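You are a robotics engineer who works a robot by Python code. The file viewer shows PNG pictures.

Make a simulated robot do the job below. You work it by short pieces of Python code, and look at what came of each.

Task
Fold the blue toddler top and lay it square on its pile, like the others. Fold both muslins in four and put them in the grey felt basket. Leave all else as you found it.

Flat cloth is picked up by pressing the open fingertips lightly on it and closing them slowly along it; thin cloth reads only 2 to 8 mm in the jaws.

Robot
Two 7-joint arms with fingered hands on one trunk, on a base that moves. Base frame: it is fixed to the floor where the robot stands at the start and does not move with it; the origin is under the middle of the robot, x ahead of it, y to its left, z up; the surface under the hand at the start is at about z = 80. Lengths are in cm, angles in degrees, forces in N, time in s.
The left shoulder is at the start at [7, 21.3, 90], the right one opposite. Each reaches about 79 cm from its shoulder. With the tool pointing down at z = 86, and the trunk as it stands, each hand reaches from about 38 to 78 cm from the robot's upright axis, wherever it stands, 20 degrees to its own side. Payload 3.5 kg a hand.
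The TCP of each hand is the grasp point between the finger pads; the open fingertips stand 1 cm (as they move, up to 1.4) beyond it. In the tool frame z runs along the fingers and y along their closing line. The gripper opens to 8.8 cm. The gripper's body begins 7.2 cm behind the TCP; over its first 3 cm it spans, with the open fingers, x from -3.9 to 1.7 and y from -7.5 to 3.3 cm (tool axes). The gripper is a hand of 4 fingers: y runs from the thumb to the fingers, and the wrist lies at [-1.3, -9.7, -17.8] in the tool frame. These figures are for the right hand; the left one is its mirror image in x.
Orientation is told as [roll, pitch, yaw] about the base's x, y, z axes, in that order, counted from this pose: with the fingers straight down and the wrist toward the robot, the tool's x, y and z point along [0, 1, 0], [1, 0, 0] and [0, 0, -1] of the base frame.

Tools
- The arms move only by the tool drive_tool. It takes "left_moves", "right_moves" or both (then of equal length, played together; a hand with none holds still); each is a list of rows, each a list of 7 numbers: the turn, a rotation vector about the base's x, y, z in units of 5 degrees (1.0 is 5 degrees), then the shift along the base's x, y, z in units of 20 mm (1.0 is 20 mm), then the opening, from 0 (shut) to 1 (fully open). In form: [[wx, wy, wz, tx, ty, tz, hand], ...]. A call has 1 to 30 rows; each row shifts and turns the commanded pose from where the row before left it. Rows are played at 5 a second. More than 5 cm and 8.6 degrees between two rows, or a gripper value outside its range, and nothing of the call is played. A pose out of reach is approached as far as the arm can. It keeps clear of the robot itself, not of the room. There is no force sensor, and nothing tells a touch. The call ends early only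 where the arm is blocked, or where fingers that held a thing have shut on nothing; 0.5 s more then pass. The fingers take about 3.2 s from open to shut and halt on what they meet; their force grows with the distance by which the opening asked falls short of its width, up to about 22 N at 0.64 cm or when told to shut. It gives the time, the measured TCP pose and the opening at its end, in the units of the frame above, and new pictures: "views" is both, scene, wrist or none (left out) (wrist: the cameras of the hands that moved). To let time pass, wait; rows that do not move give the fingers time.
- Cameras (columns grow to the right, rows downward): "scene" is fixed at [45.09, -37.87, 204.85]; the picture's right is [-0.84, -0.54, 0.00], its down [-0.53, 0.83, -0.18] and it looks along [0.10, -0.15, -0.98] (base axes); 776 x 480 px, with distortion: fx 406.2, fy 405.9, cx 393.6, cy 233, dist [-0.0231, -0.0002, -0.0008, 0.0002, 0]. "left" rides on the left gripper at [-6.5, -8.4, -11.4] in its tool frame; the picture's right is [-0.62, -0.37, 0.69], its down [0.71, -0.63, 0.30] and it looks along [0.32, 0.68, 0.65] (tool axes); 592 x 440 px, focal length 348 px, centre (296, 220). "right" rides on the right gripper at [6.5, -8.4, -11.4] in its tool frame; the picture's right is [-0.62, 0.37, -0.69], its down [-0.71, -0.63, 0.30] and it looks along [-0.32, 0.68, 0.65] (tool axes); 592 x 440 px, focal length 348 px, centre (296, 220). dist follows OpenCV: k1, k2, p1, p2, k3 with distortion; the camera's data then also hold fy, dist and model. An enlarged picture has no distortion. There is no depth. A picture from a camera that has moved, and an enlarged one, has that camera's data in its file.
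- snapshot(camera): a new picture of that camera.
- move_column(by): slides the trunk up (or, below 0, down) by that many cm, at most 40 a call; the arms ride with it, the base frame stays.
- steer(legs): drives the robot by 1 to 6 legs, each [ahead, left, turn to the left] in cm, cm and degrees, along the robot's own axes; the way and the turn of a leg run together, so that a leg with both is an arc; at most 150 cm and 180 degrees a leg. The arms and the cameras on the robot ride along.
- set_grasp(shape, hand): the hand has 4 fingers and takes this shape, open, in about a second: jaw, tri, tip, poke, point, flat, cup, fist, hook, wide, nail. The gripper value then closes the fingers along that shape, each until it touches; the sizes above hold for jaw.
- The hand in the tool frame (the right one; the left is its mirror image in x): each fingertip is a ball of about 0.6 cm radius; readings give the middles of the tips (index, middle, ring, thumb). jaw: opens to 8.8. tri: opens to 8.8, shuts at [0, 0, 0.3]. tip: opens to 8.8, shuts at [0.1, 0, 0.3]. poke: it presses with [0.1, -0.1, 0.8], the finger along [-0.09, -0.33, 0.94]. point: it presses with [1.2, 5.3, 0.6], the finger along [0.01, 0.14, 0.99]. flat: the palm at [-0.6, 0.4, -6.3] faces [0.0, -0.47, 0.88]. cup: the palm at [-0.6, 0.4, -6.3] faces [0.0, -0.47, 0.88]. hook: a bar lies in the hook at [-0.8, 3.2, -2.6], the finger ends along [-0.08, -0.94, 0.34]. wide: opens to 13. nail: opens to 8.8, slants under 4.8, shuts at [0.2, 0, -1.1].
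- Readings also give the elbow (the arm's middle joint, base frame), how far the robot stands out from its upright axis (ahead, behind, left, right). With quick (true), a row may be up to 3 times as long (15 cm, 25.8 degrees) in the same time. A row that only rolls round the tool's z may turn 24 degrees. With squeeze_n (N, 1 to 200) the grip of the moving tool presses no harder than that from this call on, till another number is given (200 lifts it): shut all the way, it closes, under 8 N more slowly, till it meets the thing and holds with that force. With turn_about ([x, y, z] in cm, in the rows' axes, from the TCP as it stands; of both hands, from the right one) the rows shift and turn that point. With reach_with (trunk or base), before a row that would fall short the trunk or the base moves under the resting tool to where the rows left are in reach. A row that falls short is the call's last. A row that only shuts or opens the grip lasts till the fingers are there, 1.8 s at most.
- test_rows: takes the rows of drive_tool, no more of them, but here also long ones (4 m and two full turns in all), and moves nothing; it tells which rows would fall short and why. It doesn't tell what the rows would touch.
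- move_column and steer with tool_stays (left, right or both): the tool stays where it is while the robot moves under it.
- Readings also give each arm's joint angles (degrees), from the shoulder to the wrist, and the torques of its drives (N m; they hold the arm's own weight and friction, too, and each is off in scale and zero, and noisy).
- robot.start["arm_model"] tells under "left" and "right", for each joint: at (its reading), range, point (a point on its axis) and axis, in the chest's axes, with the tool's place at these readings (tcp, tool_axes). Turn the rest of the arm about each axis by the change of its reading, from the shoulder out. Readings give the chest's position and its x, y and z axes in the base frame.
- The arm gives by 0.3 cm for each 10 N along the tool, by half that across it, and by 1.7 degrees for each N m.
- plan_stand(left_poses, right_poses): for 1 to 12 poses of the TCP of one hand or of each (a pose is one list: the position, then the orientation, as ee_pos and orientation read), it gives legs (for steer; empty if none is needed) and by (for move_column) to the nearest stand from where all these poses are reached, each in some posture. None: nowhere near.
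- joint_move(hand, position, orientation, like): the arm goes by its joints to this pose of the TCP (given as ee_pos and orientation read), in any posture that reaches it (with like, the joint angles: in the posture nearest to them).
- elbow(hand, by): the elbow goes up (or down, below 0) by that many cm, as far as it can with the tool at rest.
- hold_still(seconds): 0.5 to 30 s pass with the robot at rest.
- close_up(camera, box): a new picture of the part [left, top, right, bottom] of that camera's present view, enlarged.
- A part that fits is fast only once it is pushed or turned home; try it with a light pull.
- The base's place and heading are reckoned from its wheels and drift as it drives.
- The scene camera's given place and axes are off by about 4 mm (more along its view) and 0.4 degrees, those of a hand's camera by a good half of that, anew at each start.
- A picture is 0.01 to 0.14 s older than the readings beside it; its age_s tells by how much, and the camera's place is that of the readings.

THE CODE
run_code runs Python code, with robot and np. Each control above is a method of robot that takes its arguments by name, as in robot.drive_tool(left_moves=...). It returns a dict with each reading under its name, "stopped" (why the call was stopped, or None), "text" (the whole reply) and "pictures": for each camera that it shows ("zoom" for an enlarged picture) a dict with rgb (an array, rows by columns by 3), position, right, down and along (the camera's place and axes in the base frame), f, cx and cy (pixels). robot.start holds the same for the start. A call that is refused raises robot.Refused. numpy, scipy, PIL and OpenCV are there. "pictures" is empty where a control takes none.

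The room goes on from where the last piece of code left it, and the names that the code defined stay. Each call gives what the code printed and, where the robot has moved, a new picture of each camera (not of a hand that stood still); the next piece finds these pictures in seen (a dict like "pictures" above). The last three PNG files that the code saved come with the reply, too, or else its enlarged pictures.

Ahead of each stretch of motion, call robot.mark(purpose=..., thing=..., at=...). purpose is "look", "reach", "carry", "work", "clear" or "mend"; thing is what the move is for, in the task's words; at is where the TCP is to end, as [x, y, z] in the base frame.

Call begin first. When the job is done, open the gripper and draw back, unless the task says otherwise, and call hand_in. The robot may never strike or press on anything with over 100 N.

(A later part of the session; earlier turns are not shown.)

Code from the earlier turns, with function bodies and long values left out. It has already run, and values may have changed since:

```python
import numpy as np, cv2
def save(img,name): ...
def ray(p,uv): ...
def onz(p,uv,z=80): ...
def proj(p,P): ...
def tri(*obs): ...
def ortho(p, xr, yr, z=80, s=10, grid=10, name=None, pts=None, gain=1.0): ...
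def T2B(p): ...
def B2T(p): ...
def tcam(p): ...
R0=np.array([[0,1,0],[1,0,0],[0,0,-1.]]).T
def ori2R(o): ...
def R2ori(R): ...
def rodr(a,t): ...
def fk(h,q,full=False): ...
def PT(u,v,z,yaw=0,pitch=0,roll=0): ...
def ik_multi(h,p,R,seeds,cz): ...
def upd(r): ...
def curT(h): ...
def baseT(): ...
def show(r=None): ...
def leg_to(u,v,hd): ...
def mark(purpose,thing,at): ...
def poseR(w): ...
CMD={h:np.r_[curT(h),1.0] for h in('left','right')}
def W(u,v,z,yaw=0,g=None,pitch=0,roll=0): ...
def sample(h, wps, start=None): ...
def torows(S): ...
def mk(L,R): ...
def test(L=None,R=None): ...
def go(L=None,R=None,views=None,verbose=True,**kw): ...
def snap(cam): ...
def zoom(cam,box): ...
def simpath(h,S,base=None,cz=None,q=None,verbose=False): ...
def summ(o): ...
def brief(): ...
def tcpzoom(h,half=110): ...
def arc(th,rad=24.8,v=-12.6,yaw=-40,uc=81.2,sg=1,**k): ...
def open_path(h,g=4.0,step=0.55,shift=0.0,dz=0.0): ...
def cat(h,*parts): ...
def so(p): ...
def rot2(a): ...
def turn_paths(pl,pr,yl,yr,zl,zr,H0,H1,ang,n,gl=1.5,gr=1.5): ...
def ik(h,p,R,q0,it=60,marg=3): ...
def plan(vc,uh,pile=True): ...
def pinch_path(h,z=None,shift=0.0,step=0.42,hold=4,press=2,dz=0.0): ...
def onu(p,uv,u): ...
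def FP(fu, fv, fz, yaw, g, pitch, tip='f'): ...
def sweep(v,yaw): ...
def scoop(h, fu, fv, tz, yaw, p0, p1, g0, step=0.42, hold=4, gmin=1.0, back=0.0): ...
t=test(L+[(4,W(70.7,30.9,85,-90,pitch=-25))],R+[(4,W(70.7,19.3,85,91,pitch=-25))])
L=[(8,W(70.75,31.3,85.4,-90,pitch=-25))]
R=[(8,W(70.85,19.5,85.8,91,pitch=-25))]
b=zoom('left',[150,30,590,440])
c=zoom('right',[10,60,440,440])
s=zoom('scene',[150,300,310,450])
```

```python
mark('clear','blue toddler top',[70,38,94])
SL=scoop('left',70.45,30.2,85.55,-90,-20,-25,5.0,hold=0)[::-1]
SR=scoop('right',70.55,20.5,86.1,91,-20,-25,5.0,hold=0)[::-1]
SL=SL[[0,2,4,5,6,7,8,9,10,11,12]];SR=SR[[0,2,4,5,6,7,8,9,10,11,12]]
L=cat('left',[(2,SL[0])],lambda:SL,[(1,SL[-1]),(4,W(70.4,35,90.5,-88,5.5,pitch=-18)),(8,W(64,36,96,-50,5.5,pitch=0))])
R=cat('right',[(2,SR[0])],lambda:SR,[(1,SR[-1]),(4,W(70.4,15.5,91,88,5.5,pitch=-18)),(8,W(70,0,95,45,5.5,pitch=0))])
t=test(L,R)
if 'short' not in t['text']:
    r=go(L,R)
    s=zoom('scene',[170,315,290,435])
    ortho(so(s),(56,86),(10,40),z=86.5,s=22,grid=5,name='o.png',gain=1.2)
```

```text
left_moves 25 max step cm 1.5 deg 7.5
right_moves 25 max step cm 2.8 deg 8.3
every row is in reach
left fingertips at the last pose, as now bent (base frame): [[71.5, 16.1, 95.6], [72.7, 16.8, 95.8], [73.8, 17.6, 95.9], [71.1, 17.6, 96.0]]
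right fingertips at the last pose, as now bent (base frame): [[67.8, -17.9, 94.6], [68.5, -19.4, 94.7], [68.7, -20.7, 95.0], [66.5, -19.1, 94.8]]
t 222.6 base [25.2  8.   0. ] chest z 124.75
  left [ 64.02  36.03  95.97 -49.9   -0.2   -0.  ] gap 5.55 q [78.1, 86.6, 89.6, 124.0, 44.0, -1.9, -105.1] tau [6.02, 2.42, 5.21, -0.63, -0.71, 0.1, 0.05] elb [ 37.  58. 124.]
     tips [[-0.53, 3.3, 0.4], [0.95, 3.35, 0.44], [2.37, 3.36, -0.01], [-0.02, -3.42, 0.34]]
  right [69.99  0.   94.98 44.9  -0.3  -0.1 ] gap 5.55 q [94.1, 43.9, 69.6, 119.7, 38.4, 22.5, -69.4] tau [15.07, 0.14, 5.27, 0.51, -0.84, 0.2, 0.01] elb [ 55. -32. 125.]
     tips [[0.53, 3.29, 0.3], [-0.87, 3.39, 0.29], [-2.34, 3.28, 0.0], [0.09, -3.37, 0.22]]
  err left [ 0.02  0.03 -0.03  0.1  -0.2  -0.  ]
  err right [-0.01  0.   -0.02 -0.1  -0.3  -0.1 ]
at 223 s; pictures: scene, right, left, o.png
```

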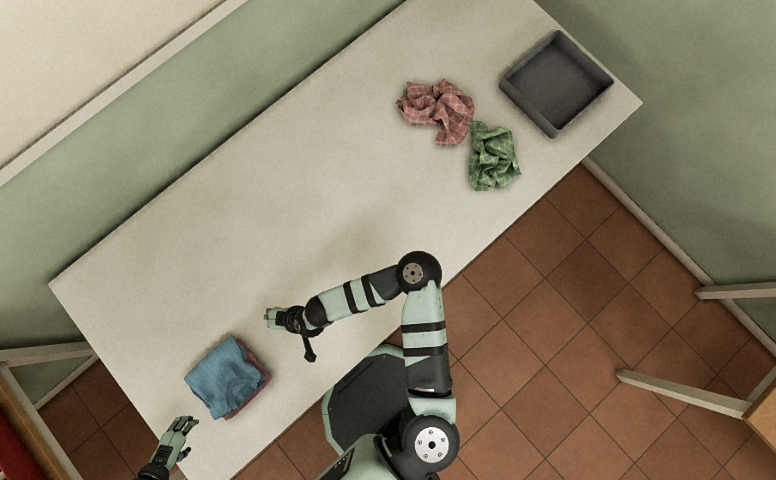

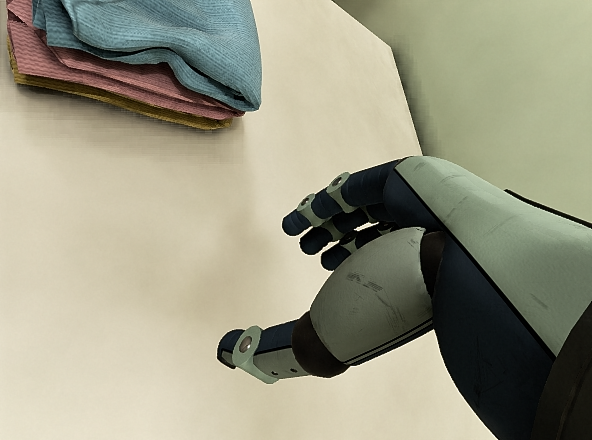

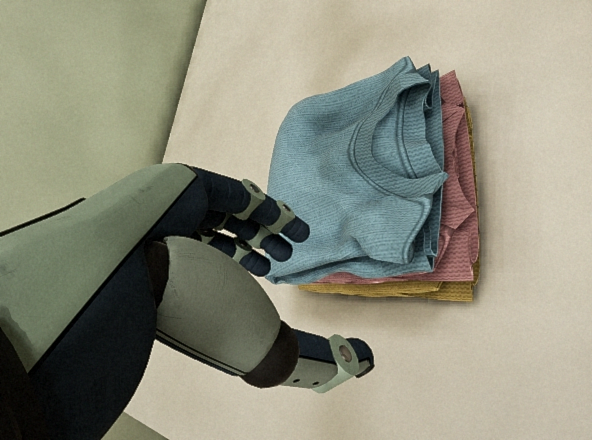

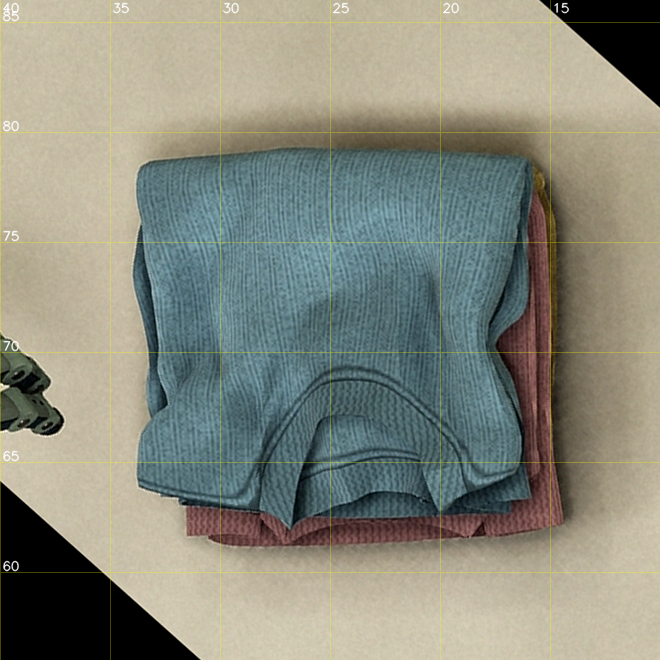

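```python
a=zoom('left',[255,40,500,320]);b=zoom('right',[0,0,290,150]);
print('fold corner R',tri((so(s),proj(so(s),[78.9,16.3,86.5])),(b,(0,0)))[0]*0)
save(a['rgb'],'a.png');save(b['rgb'],'b.png');save(s['rgb'],'c.png')
```

```text
fold corner R [0. 0. 0.]
at 223 s; pictures: a.png, b.png, c.png
```

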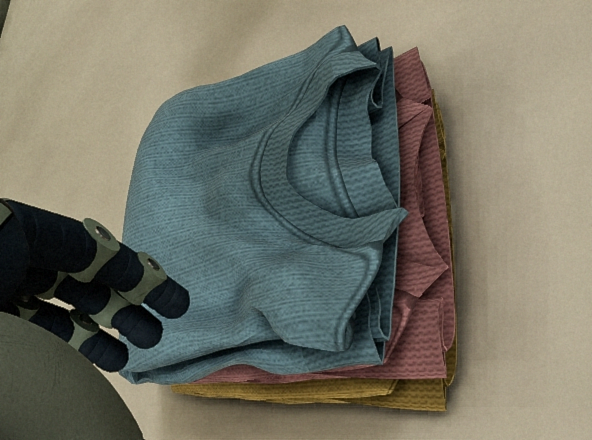

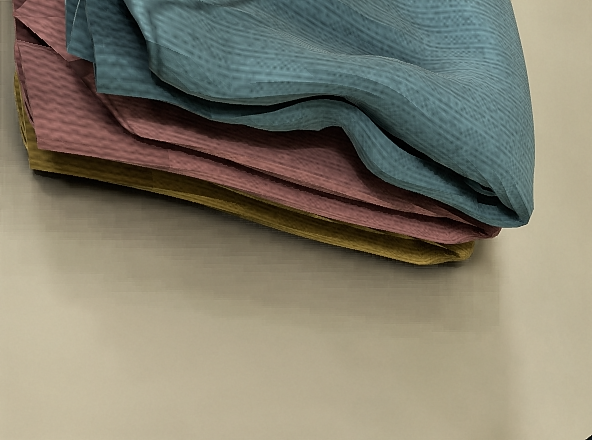

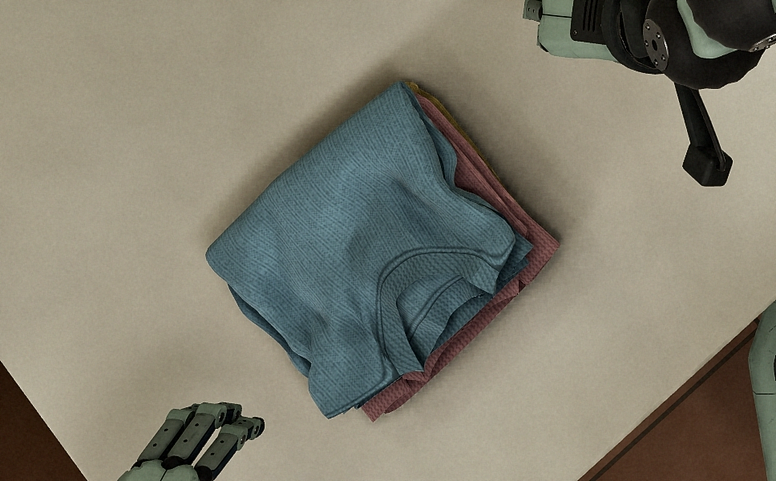

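```python
S_=so(s)
for nm,o in dict(collarL=((S_,(400,375)),(a,(407,213))),shoulderL=((S_,(328,419)),(a,(343,349))),collarR=((S_,(494,295)),(a,(378,66))),neck=((S_,(395,258)),(a,(252,165))),pinkhemR=((S_,(560,244)),(a,(415,47))),pinkhemL=((S_,(374,421)),(a,(445,378))),bluehemR=((S_,(533,245)),(b,(97,93))),kink=((S_,(454,183)),(b,(343,128))),foldR=((S_,(402,83)),(b,(528,222))),shoulderR=((S_,(514,238)),(a,(343,27)))).items():
    print(nm,tri(*o))
```

```text
collarL (array([62.19, 27.68, 87.19]), [0.61, 0.61])
shoulderL (array([63.81, 33.1 , 87.87]), [0.07, 0.07])
collarR (array([62.64, 19.78, 87.22]), [0.07, 0.07])
neck (array([69.08, 23.18, 87.83]), [0.0, 0.0])
pinkhemR (array([62.55, 15.57, 82.87]), [0.09, 0.09])
pinkhemL (array([61.94, 33.27, 82.52]), [0.04, 0.04])
bluehemR (array([63.36, 15.94, 86.33]), [0.09, 0.09])
kink (array([70.33, 17.26, 87.2 ]), [0.1, 0.1])
foldR (array([78.2 , 15.78, 87.52]), [0.17, 0.17])
shoulderR (array([64.61, 16.36, 87.1 ]), [0.04, 0.04])
at 223 s; pictures: none, as the robot has not moved
```

```python
ZG=zoom('scene',[455,115,535,195]);ZP=zoom('scene',[392,72,480,152]);ZB=zoom('scene',[490,22,625,145])
ortho(ZG,(54,86),(-96,-64),z=82,s=30,grid=5,name='g.png',gain=1.4)
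ortho(ZP,(75,109),(-94,-62),z=82,s=30,grid=5,name='p.png',gain=1.4)
ortho(ZB,(52,94),(-136,-92),z=80,s=20,grid=5,name='b.png',gain=1.6)
```

```text
at 223 s; pictures: g.png, p.png, b.png
```

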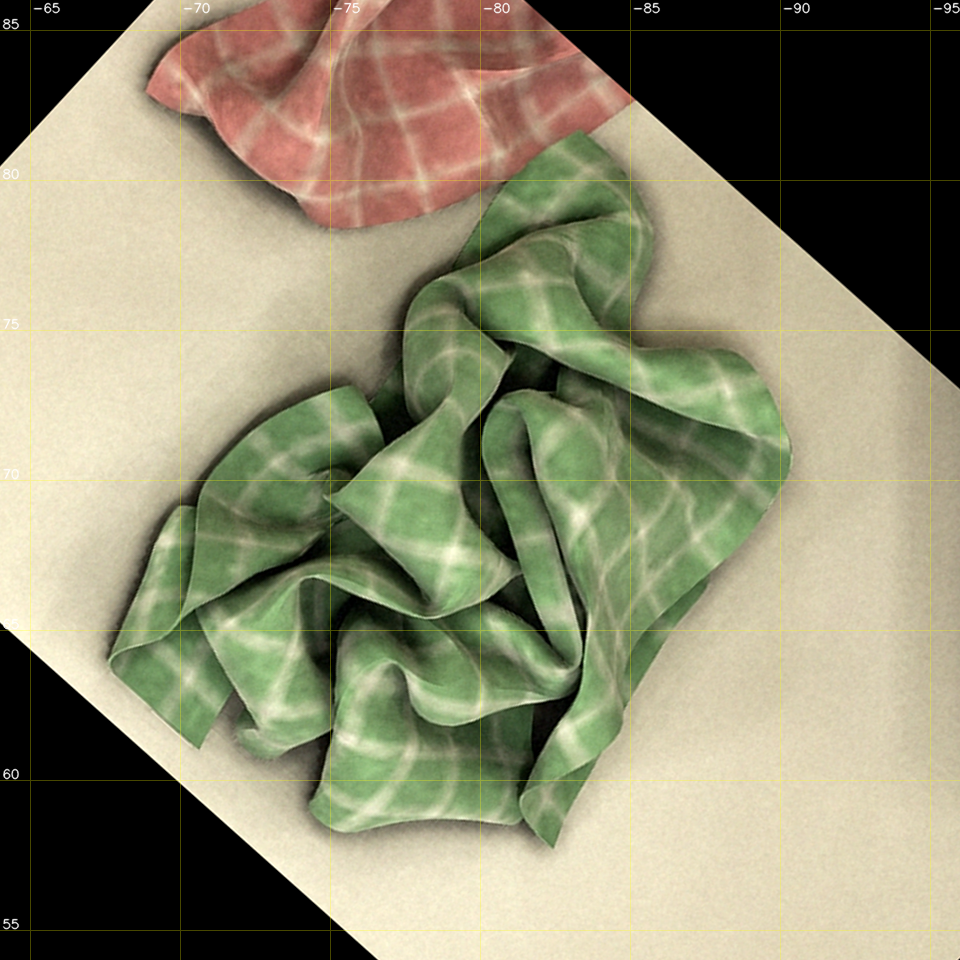

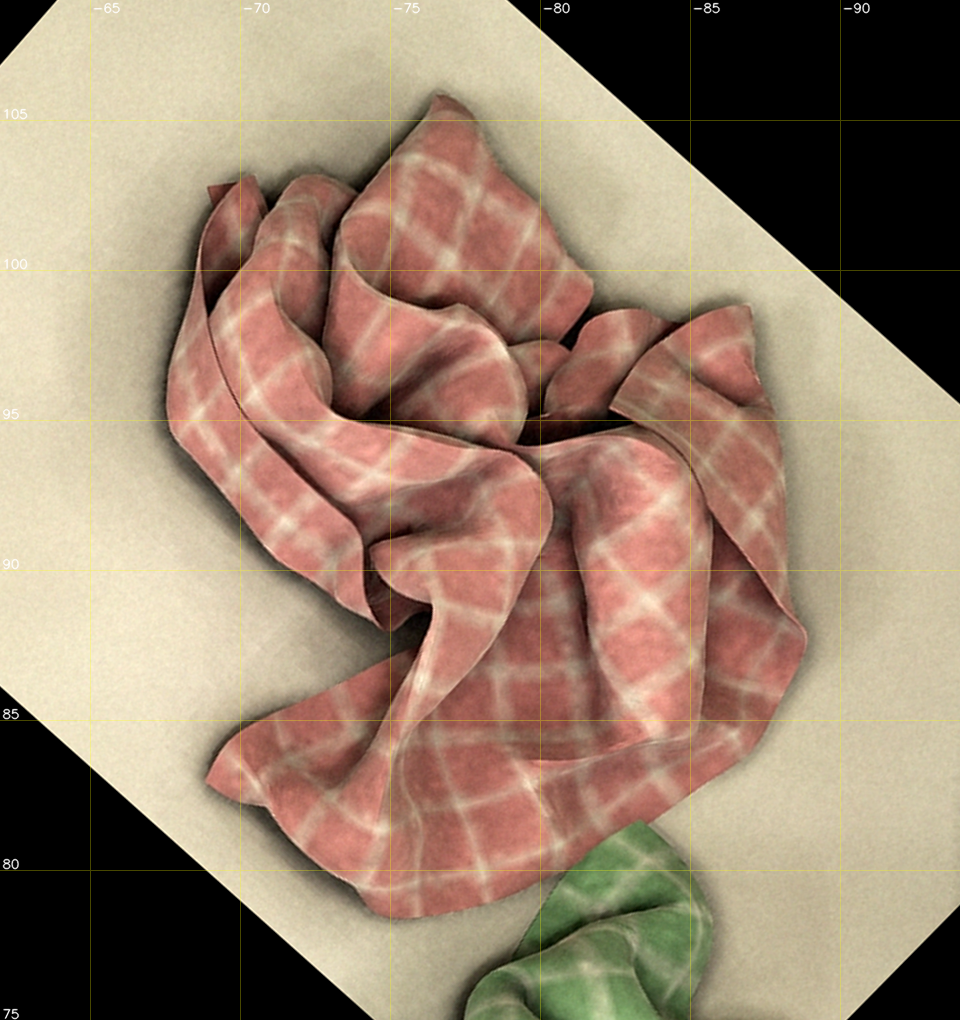

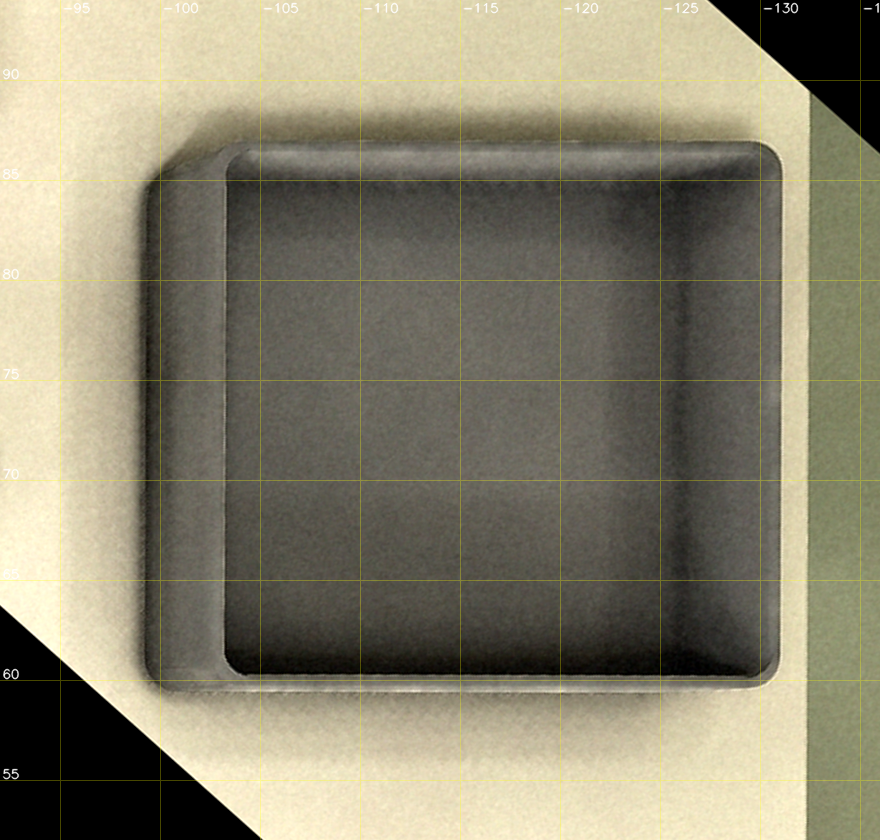

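```python
mark('reach','green muslin',[60,-66,92])
lg=leg_to(20,-74,0);print(lg)
r=upd(robot.steer(legs=[lg]))
for h in CMD: CMD[h][:6]=curT(h)
show(r)
```

```text
[-5.2, -82.0, 0.0]
t 227.1 base [ 19.8 -72.3  -0.1] chest z 124.76
  left [ 58.87 -44.05  95.94 -50.2   -0.2   -0.  ] gap 5.55 q [78.1, 86.6, 89.6, 123.9, 44.1, -1.9, -105.2] tau [6.25, 2.97, 5.32, -0.58, -0.74, 0.02, 0.11] elb [ 31. -22. 124.]
     tips [[-0.53, 3.3, 0.4], [0.95, 3.35, 0.44], [2.37, 3.36, -0.01], [-0.02, -3.42, 0.34]]
  right [ 64.66 -80.14  95.    44.7   -0.2   -0.1 ] gap 5.55 q [94.1, 43.9, 69.6, 119.7, 38.4, 22.5, -69.4] tau [15.8, -0.07, 5.16, 0.58, -0.7, 0.24, 0.05] elb [  50. -112.  125.]
     tips [[0.53, 3.29, 0.3], [-0.87, 3.39, 0.29], [-2.34, 3.28, 0.0], [0.09, -3.37, 0.22]]
at 227 s; pictures: scene, right, left
```

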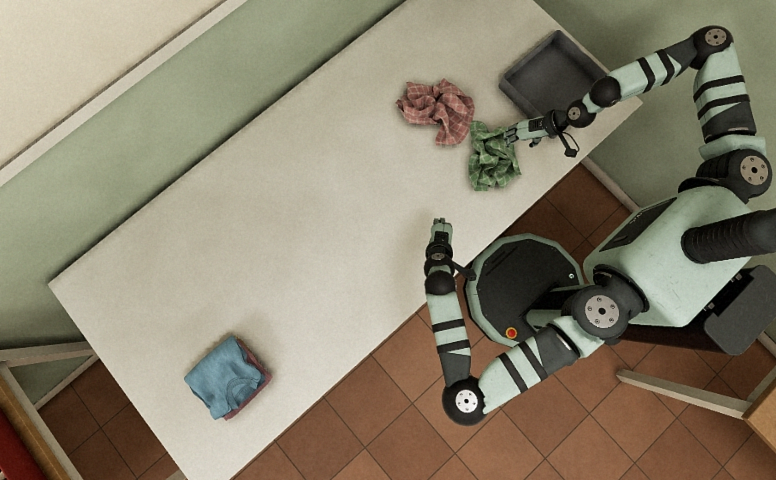

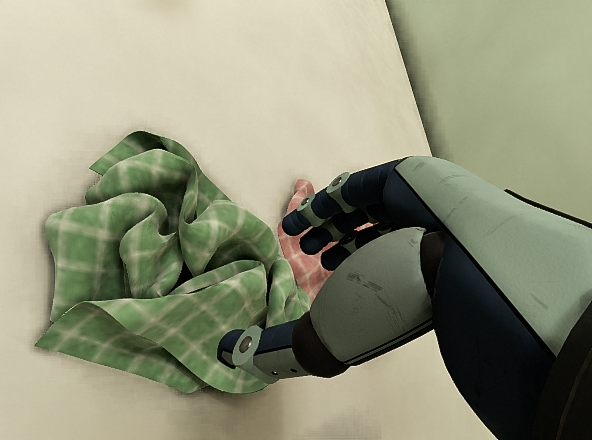

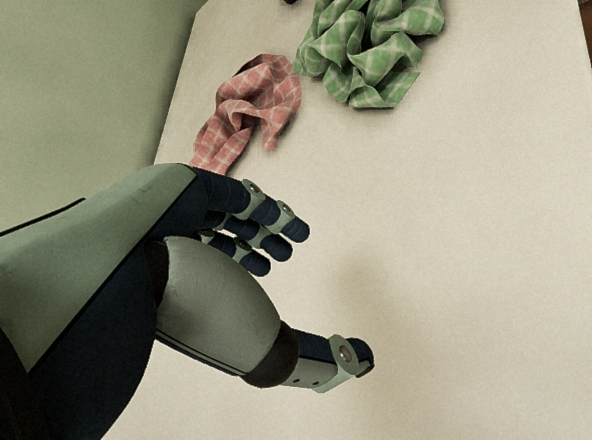

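```python
GR=zoom('right',[20,115,320,405]);GL=zoom('left',[285,0,455,120])
for nm,p,bx in(('a.png','right',[20,120,220,270]),('b.png','right',[20,255,220,405])):
    save(cv2.resize(zoom(p,bx)['rgb'],None,fx=1.6,fy=1.6,interpolation=cv2.INTER_CUBIC),nm)
save(cv2.resize(GL['rgb'],None,fx=1.6,fy=1.6,interpolation=cv2.INTER_CUBIC),'c.png')
```

```text
at 227 s; pictures: a.png, b.png, c.png
```

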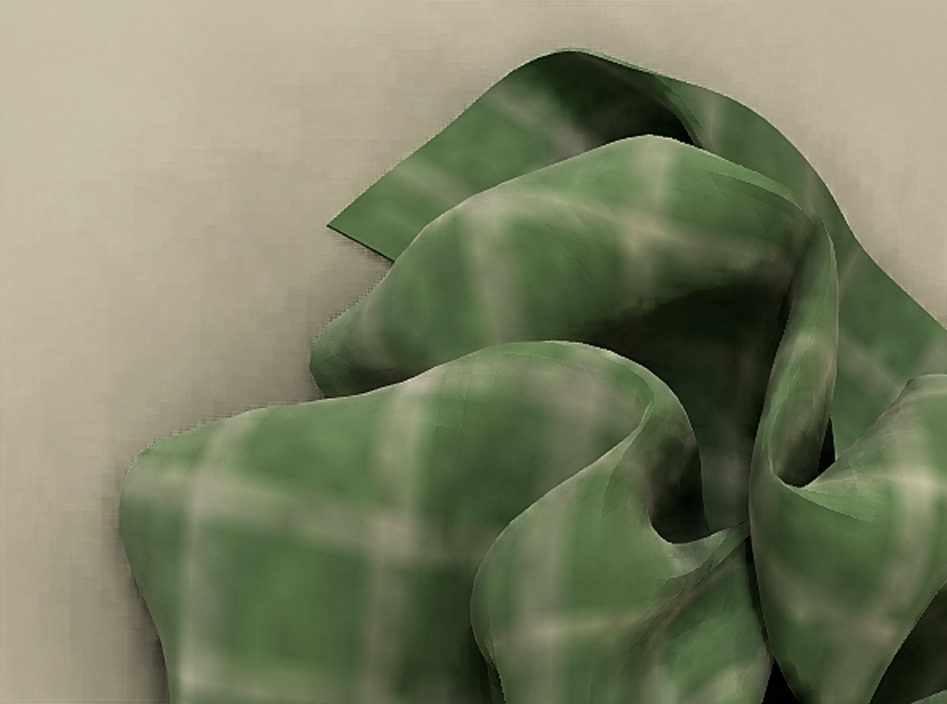

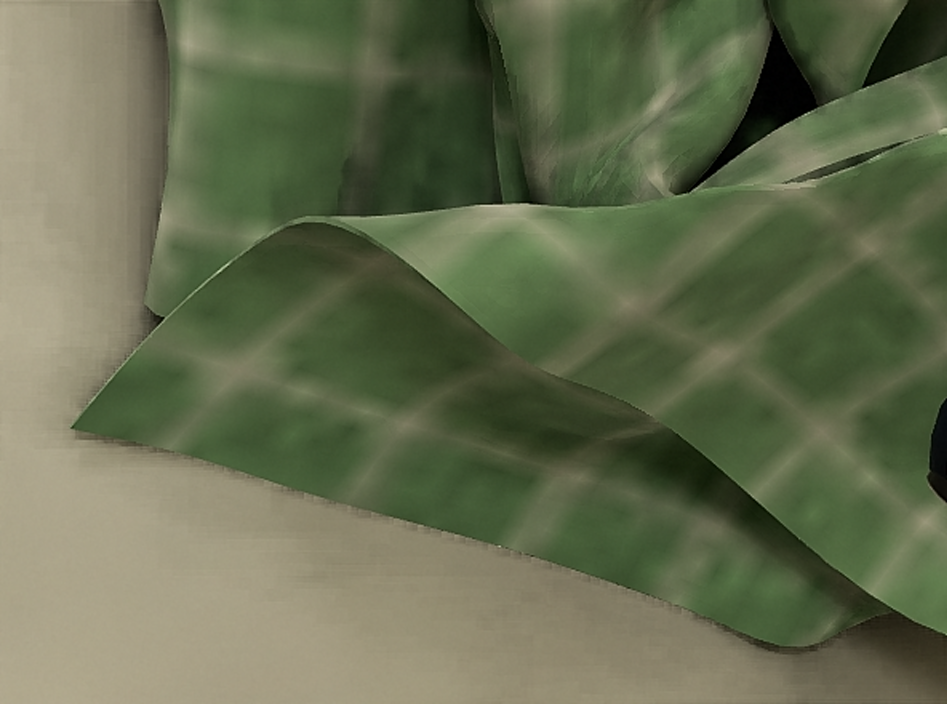

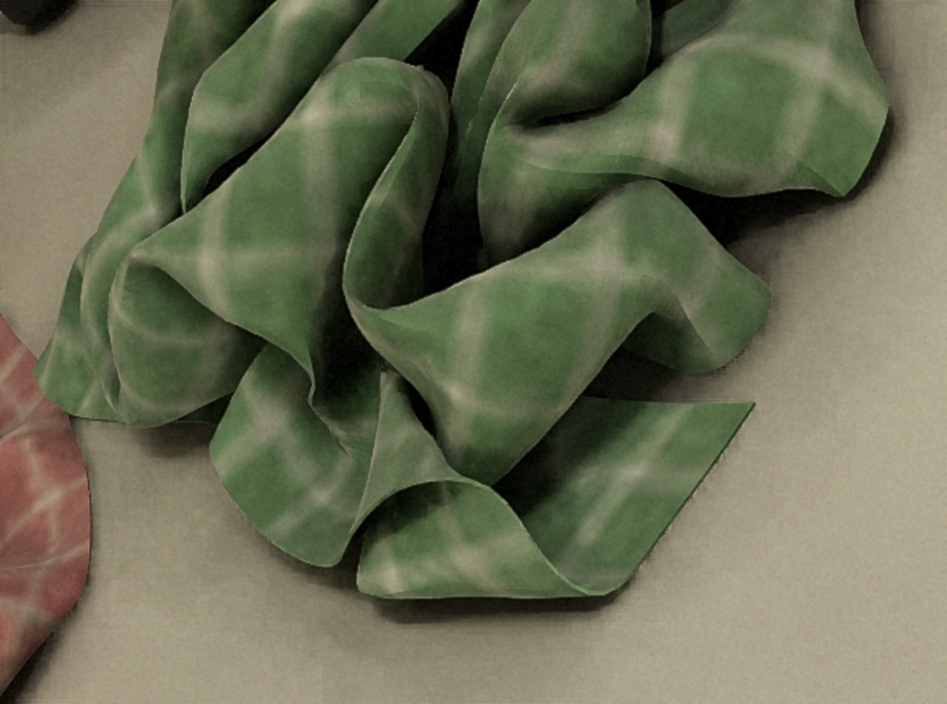

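```python
PR=snap('right');PL=snap('left')
ga=zoom('right',[20,120,220,270]);gb=zoom('right',[20,255,220,405])
k=1/1.6
def P(x,y): return (x*k,y*k)
print('A',tri((ga,P(329,227)),(GL,P(753,404))), onz(ga,P(329,227),80.2).round(2), onz(GL,P(753,404),80.2).round(2))
print('B',onz(gb,P(72,428),80.2).round(2))
def sg(u,v,z=82,cam=None): return proj(cam or ZG,[u,v,z])
print('A scene',onz(ZG,sg(61.05,-70.65),80.2).round(2),'B scene',onz(ZG,sg(57.75,-82.45),80.2).round(2))
ortho(PR,(52,78),(-92,-62),z=80.3,s=30,grid=2,name='or.png',gain=1.3)
ortho(GL,(52,78),(-92,-62),z=80.3,s=30,grid=2,name='ol.png',gain=1.3)
```

```text
A (array([ 61.71, -68.57,  80.12]), [0.02, 0.02]) [ 61.71 -68.6   80.2 ] [ 61.65 -68.49  80.2 ]
B [ 58.48 -80.54  80.2 ]
A scene [ 61.15 -71.33  80.2 ] B scene [ 57.8  -83.31  80.2 ]
at 227 s; pictures: or.png, ol.png
```

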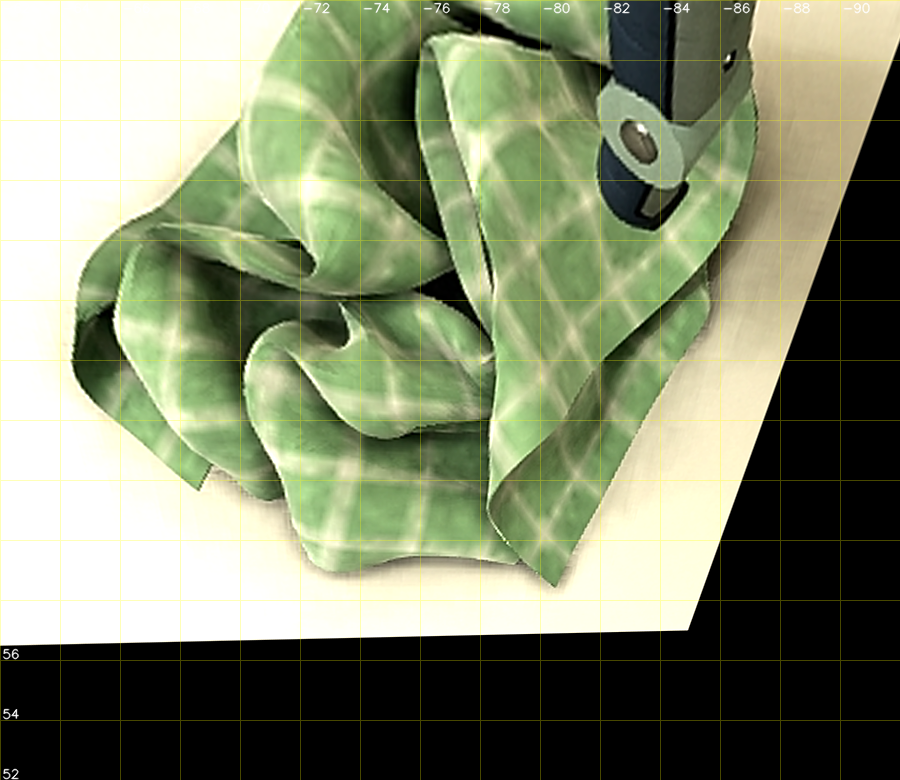

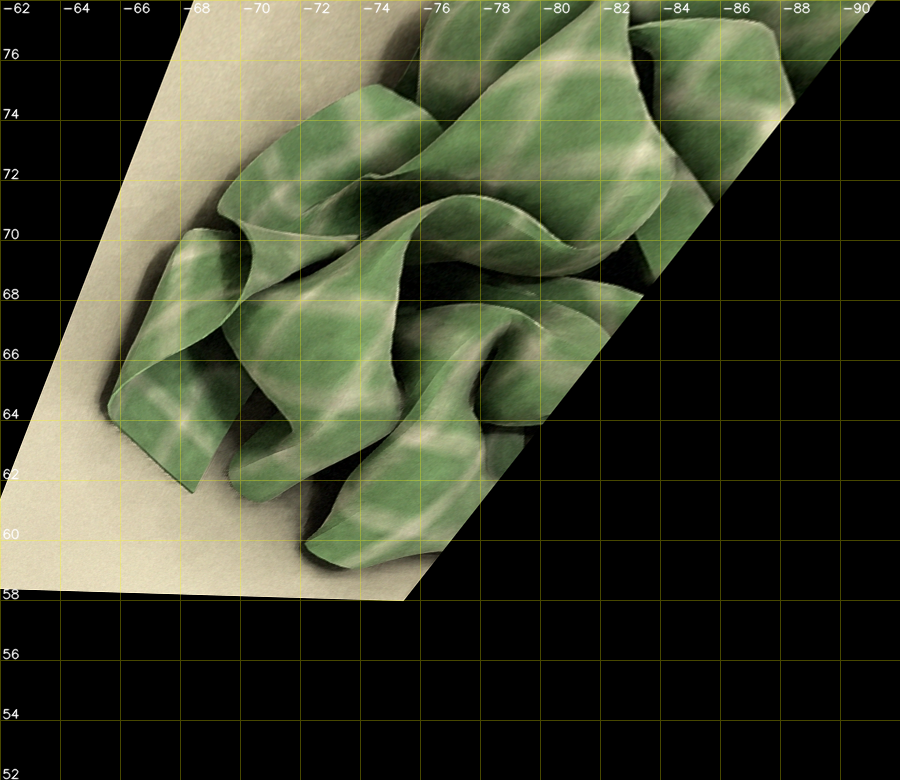

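```python
OFF=np.array([0.6,2.75,0.])
def curve3(p1,c1,p2,c2,n=200):
    # points of polyline c1 in picture p1, matched to polyline c2 in p2 by the nearest rays
    c2=np.array(c2,float);t=np.linspace(0,len(c2)-1,n);C=np.stack([np.interp(t,range(len(c2)),c2[:,i]) for i in(0,1)],1)
    for a in c1:
        res=[tri((p1,a),(p2,c)) for c in C]; e=np.array([x[1][0] for x in res]); zs=np.array([x[0][2] for x in res])
        e=e+10*(zs<79.7); i=int(e.argmin()); print(np.round(a),res[i])
SG=so(ZG)
def gpx(x,y): return proj(ZG,[86-y/30,-64-x/30,82])
print('B edge');curve3(gb,[P(150,335),P(230,265),P(310,220),P(400,260),P(520,360),P(650,415)],SG,[gpx(*q) for q in((554,847),(530,828),(520,803),(535,782),(580,765),(622,722),(622,690),(650,625))])
print('A edge');curve3(GL,[P(620,590),P(580,592),P(530,540),P(480,483),P(420,483),P(360,530)],SG,[gpx(*q) for q in((200,748),(110,665),(118,653),(160,637),(190,610),(197,520),(205,480))])
```

```text
B edge
[ 94. 209.] (array([ 59.25, -79.56,  80.45]), [0.0, 0.0])
[144. 166.] (array([ 59.91, -78.9 ,  81.42]), [0.0, 0.0])
[194. 138.] (array([ 60.43, -78.61,  82.93]), [0.0, 0.0])
[250. 162.] (array([ 60.95, -79.38,  84.45]), [0.01, 0.01])
[325. 225.] (array([ 62.3 , -80.77,  84.35]), [0.01, 0.01])
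[406. 259.] (array([ 64.36, -81.74,  83.25]), [0.0, 0.0])
A edge
[388. 369.] (array([ 64.41, -65.87,  79.88]), [0.01, 0.01])
[362. 370.] (array([ 64.87, -65.65,  80.52]), [0.0, 0.0])
[331. 338.] (array([ 64.14, -64.62,  83.39]), [0.0, 0.0])
[300. 302.] (array([ 63.71, -64.11,  85.58]), [0.0, 0.0])
[262. 302.] (array([ 64.74, -64.48,  85.81]), [0.0, 0.0])
[225. 331.] (array([ 68.68, -67.62,  82.42]), [0.0, 0.0])
at 227 s; pictures: none, as the robot has not moved
```

```python
mark('reach','green muslin',[64.7,-66.1,81])
L=[(11,W(64.3,-64.5,87.5,-104,3.6)),(3,W(64.7,-66.1,85,-108,3.5))]
R=[(11,W(61.2,-79.6,89,82,3.7,pitch=-16)),(3,W(61.2,-79.1,86.8,85,3.6,pitch=-20))]
Lf=[(4,W(64.7,-66.1,80.8,-108,3.5)),(6,W(66,-62,100,-80)),(8,W(68,-52,126,-55,pitch=-20))]
Rf=[(4,W(61.3,-79,82,85,pitch=-20)),(6,W(65,-82,100,70,pitch=-15)),(8,W(68,-92,126,55,pitch=-20))]
t=test(L+Lf,R+Rf)
if 'short' not in t['text']:
    r=go(L,R)
    a=tcpzoom('left',140);b=tcpzoom('right',140)
```

```text
left_moves 32 max step cm 4.6 deg 6.8
right_moves 32 max step cm 4.6 deg 5.1
rows -> [1, 2, 3, 4, 5, 6, 7, 9, 10, 11, 12, 13, 14, 15, 16, 17, 18, 19, 20, 21, 22, 23, 25, 26, 27, 28, 29, 30, 31, 32]
every row is in reach
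left fingertips at the last pose, as now bent (base frame): [[52.1, -71.7, 126.8], [53.4, -71.3, 126.8], [54.7, -70.8, 127.2], [50.5, -65.6, 124.6]]
right fingertips at the last pose, as now bent (base frame): [[42.9, -104.6, 126.8], [43.8, -105.7, 126.9], [44.6, -106.9, 127.1], [38.3, -109.0, 124.5]]
t 231.0 base [ 19.8 -72.3  -0.1] chest z 124.73
  left [  64.74  -66.29   85.12 -108.2     0.      0.  ] gap 3.58 q [76.5, 27.9, 78.1, 79.2, 48.9, -22.4, -144.4] tau [15.19, 1.27, 4.99, -0.36, -0.29, -0.15, 0.09] elb [ 53. -40. 118.]
     tips [[-0.52, 2.31, 0.27], [0.87, 2.45, 0.34], [2.36, 2.35, 0.09], [0.0, -2.48, 0.22]]
  right [ 61.19 -79.32  86.83  85.   -20.2   -0.1 ] gap 3.6 q [77.0, 47.7, 61.5, 101.2, 6.8, -18.1, -123.4] tau [15.41, 0.79, 4.77, 1.43, -0.95, -0.31, 0.04] elb [  48. -114.  119.]
     tips [[0.47, 2.35, 0.34], [-0.92, 2.45, 0.33], [-2.28, 2.32, 0.06], [-0.01, -2.53, 0.22]]
  err left [ 0.04 -0.19  0.12 -0.2   0.    0.  ]
  err right [-0.01 -0.22  0.03  0.   -0.2  -0.1 ]
at 231 s; pictures: scene, right, left, 313_zoom.png, 314_zoom.png
```

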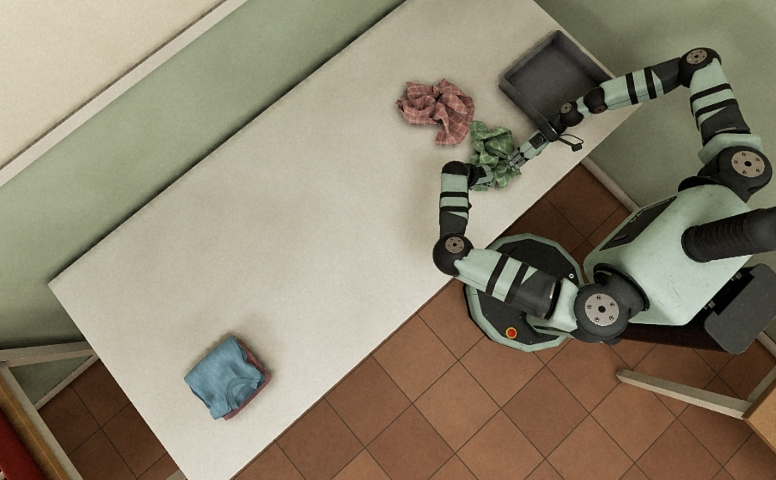

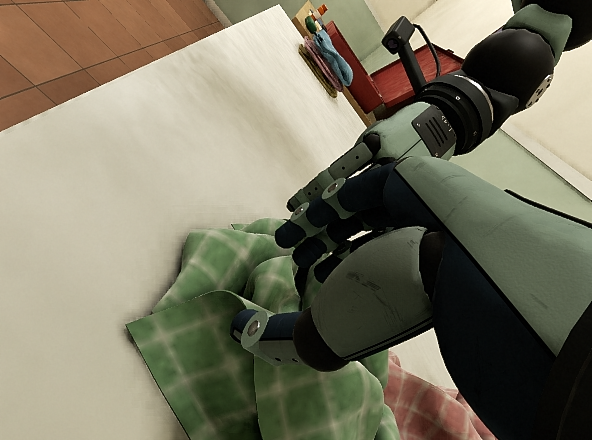

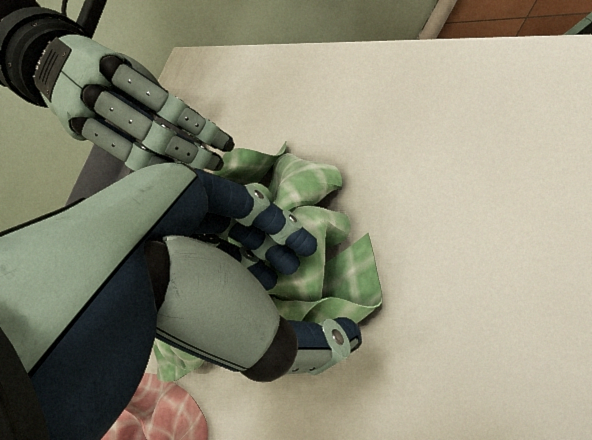

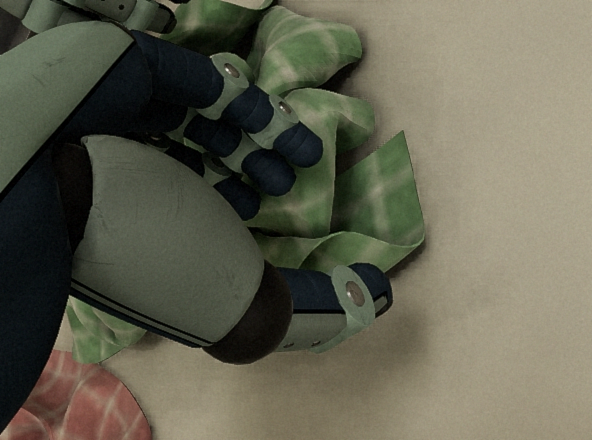

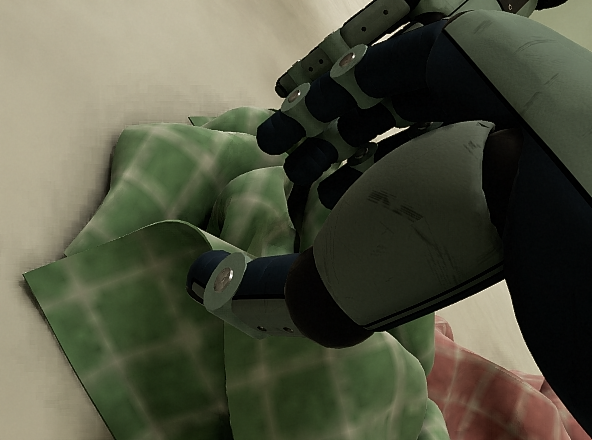

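```python
def tips_at(h,w):
    g=w[6]*8.8;sx=1 if h=='right' else -1;y=(g+1.2)/2
    T=np.array([[0.5*sx,y,0.3],[-0.9*sx,y,0.3],[-2.3*sx,y,0],[0,-y,0.3]])
    return w[:3]+(poseR(w).as_matrix()@R0@T.T).T
def overlay(p,pts,name,scale=1.5):
    im=cv2.resize(p['rgb'],None,fx=scale,fy=scale,interpolation=cv2.INTER_CUBIC).copy()
    for i,q in enumerate(pts):
        uv=proj(p,q)*scale;rad=0.6*p['f']*scale/((np.array(q)-p['position'])@p['along'])
        cv2.circle(im,(int(uv[0]),int(uv[1])),int(abs(rad)),(255,255,0) if i%4<3 else (255,0,255),1)
    save(im,name)
wl=W(64.6,-66.1,80.8,-108,3.5);wr=W(61.2,-79.0,82.05,85,3.6,pitch=-20)
overlay(a,tips_at('left',wl),'a.png');overlay(b,tips_at('right',wr),'b.png')
overlay(SG,np.vstack([tips_at('left',wl),tips_at('right',wr)]),'c.png')
```

```text
at 231 s; pictures: a.png, b.png, c.png
```

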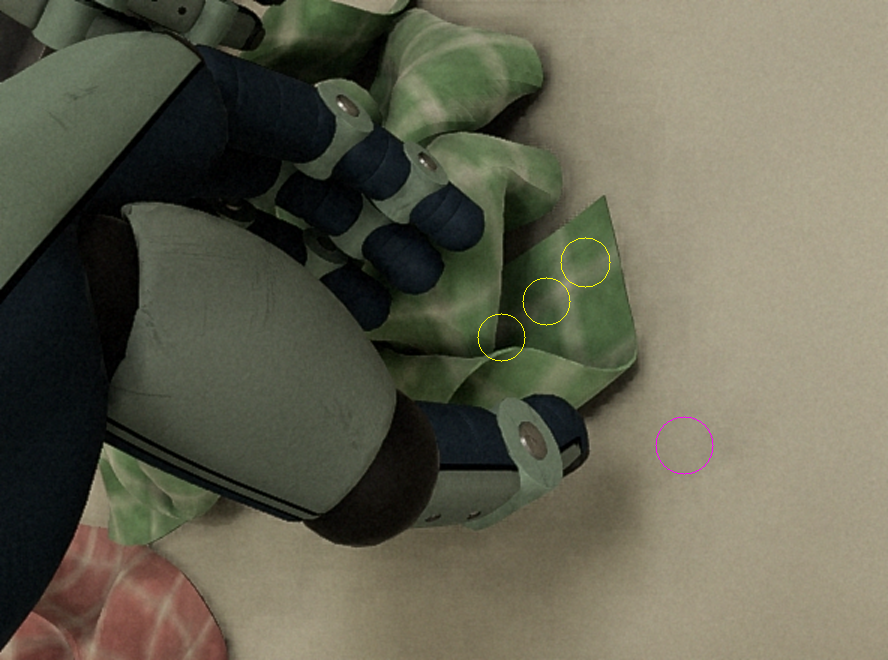

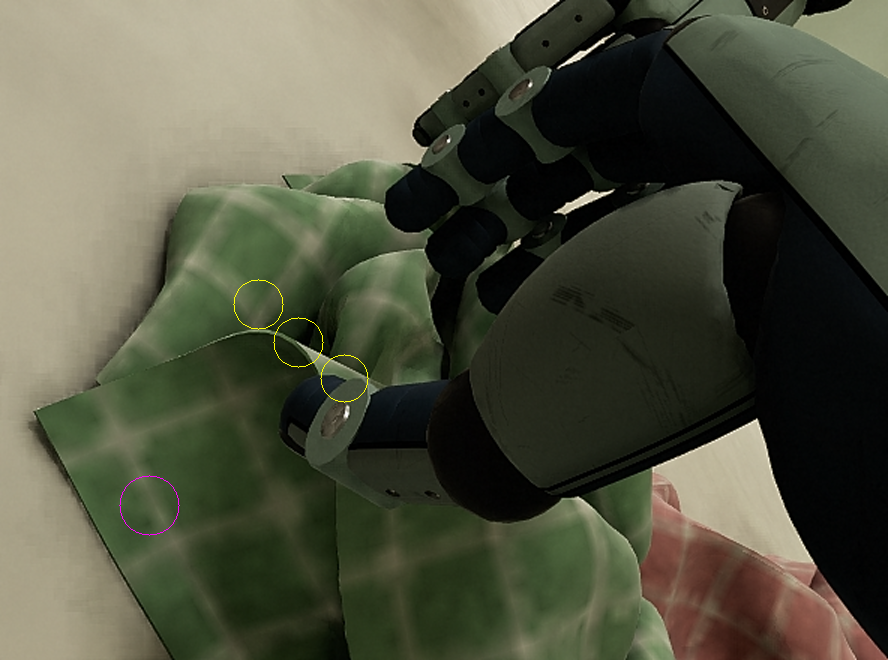

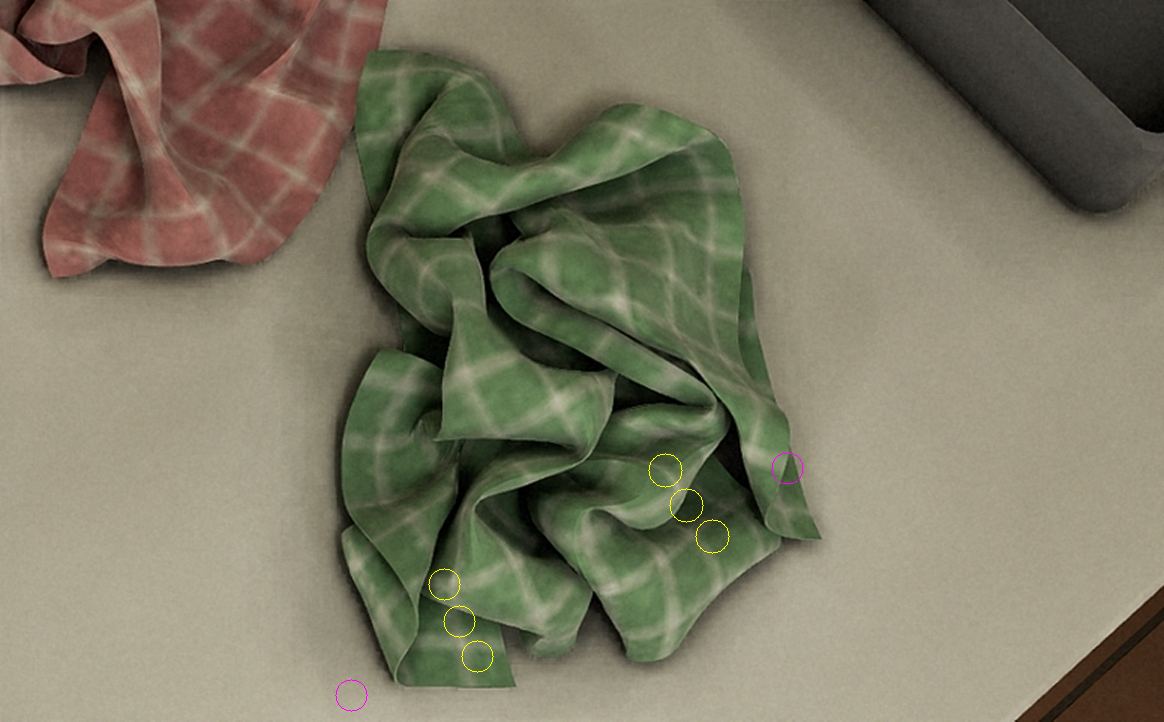

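```python
mark('work','green muslin',[64.7,-66.1,81])
L=[(3,W(64.3,-66,82.6,-112,3.5)),(3,W(64.7,-66.0,80.75,-113,3.5))]
R=[(3,W(60,-79.5,83.6,85,3.3,pitch=-20)),(3,W(60.9,-79.2,82.0,85,3.3,pitch=-20))]
r=go(L,R,verbose=False);brief()
a=tcpzoom('left');b=tcpzoom('right')
save(np.hstack([a['rgb'],b['rgb']]),'a.png')
r=go(pinch_path('left',None,shift=0),pinch_path('right',None,shift=0),verbose=False,squeeze_n=12);brief()
a=tcpzoom('left');b=tcpzoom('right')
save(np.hstack([a['rgb'],b['rgb']]),'b.png')
```

```text
left err [ 0.04 -0.22  0.23  0.   -0.2   0.1 ] z 80.98 gap 3.58 tau [13.93, 1.03, 3.89, -1.6, -0.13, 0.33, 0.02] tips [[-0.52, 2.31, 0.27], [0.96, 2.26, 0.33], [2.36, 2.35, 0.09], [0.0, -2.48, 0.22]]
  right err [-0.05 -0.16  0.14  0.   -0.2  -0.1 ] z 82.14 gap 3.3 tau [13.95, 1.2, 4.01, 1.15, -0.64, -0.06, 0.02] tips [[0.45, 2.19, 0.41], [-0.86, 2.25, 0.38], [-2.34, 2.29, 0.03], [-0.03, -2.32, 0.19]]
  left err [ 0.04 -0.19  0.18  0.   -0.1  -0.  ] z 80.93 gap 0.78 tau [14.33, 0.86, 4.14, -0.97, 0.0, 0.12, 0.09] tips [[-0.37, 0.7, 0.21], [0.94, 0.78, 0.19], [2.33, 0.55, 0.11], [-0.05, -0.37, -0.01]]
  right err [-0.   -0.17  0.05  0.   -0.2  -0.1 ] z 82.05 gap 0.0 tau [14.82, 1.56, 4.25, 1.78, -0.87, -0.3, 0.02] tips [[0.41, 0.31, 0.44], [-0.99, 0.51, 0.61], [-2.36, -0.22, -0.05], [-0.03, -0.6, 0.35]]
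at 238 s; pictures: scene, right, left, a.png, b.png
```

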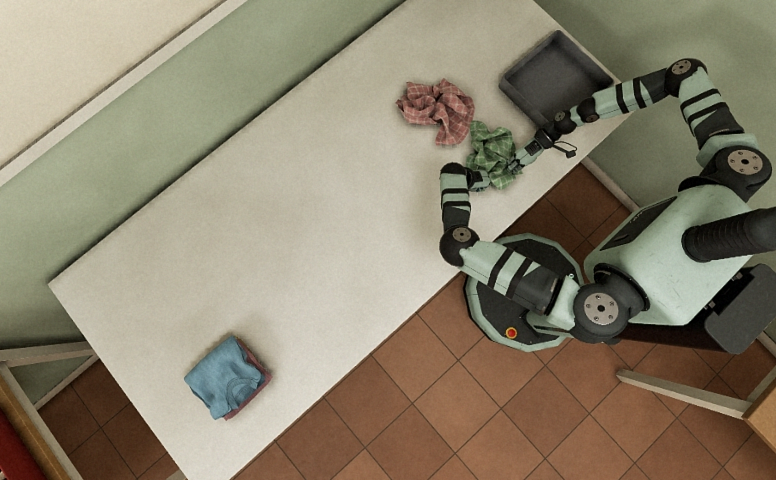

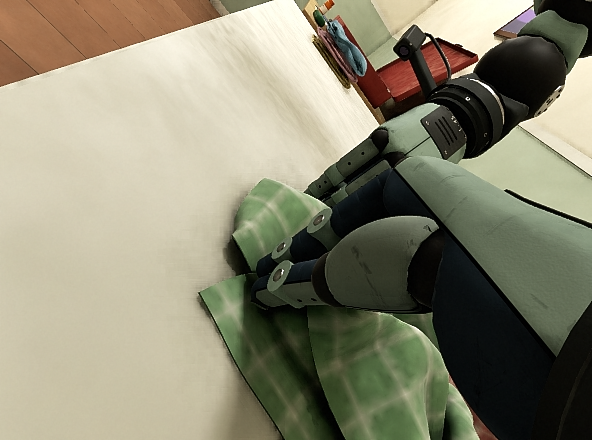

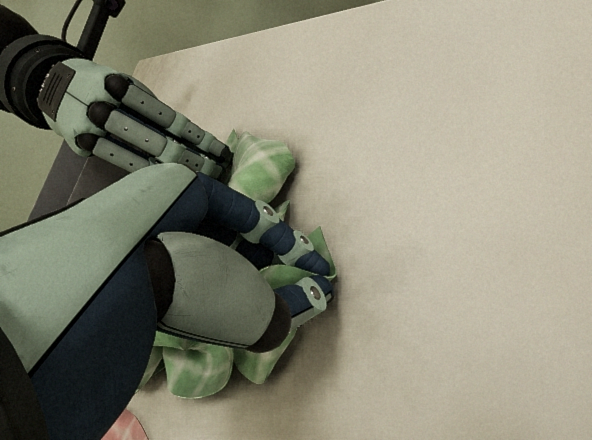

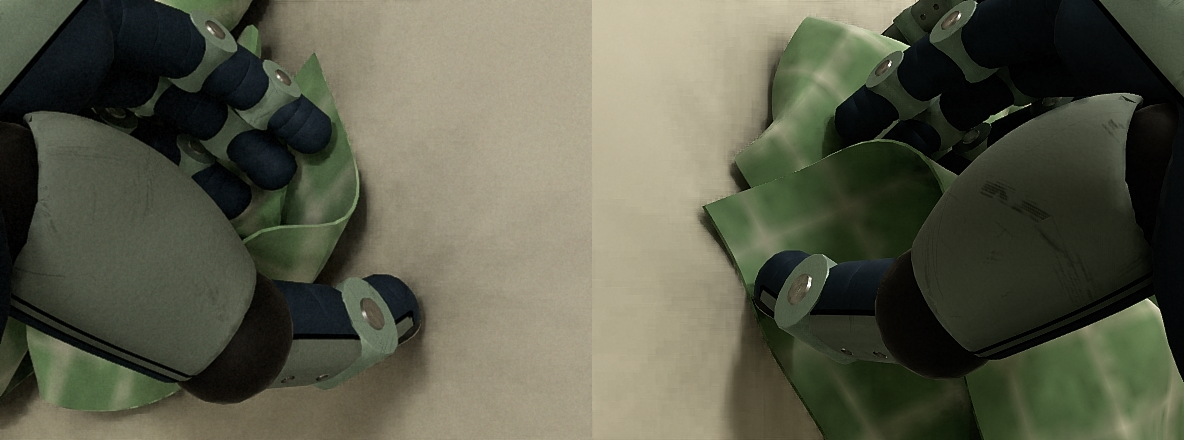

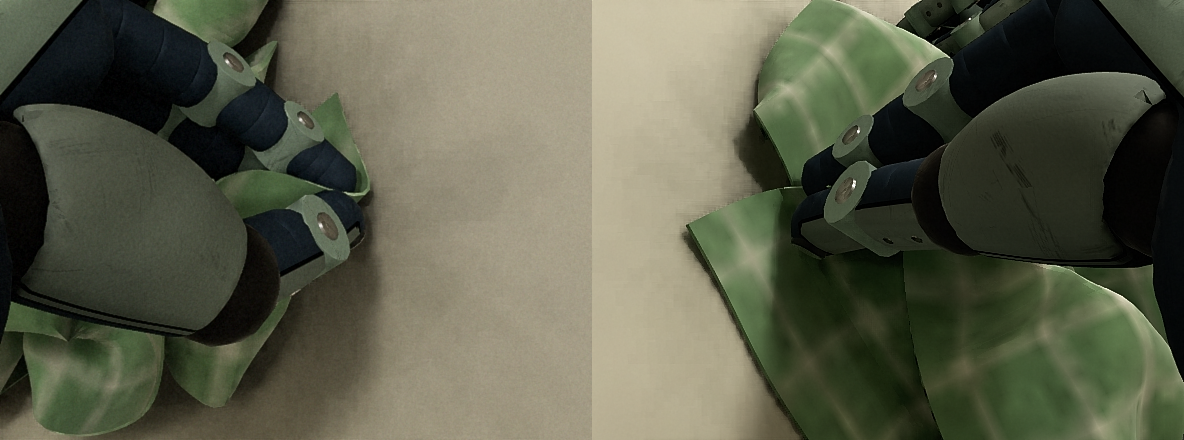

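```python
mark('work','green muslin',[68,-52,126])
L=[(3,W(64.5,-65.8,83.5,-111)),(5,W(64.3,-64,91,-100,pitch=-5))]
R=[(3,W(60.8,-79.3,84.6,85,pitch=-20)),(5,W(62,-81,92,80,pitch=-18))]
r=go(L,R,verbose=False);brief()
```

```text
left err [ 0.14 -0.16  0.12  0.    0.   -0.2 ] z 91.12 gap 0.8 tau [14.0, 1.01, 5.81, -0.69, -0.39, -0.2, 0.06] tips [[-0.38, 0.61, 0.2], [0.94, 0.78, 0.19], [2.26, 0.4, 0.06], [-0.07, -0.2, 0.01]]
  right err [-0.03 -0.17 -0.02  0.1  -0.4   0.  ] z 91.98 gap 0.0 tau [14.95, 0.56, 5.13, 1.05, -1.05, -0.28, 0.04] tips [[0.41, 0.31, 0.44], [-0.84, 0.35, 0.56], [-2.36, -0.22, -0.05], [-0.03, -0.6, 0.35]]
at 241 s; pictures: scene, right, left
```

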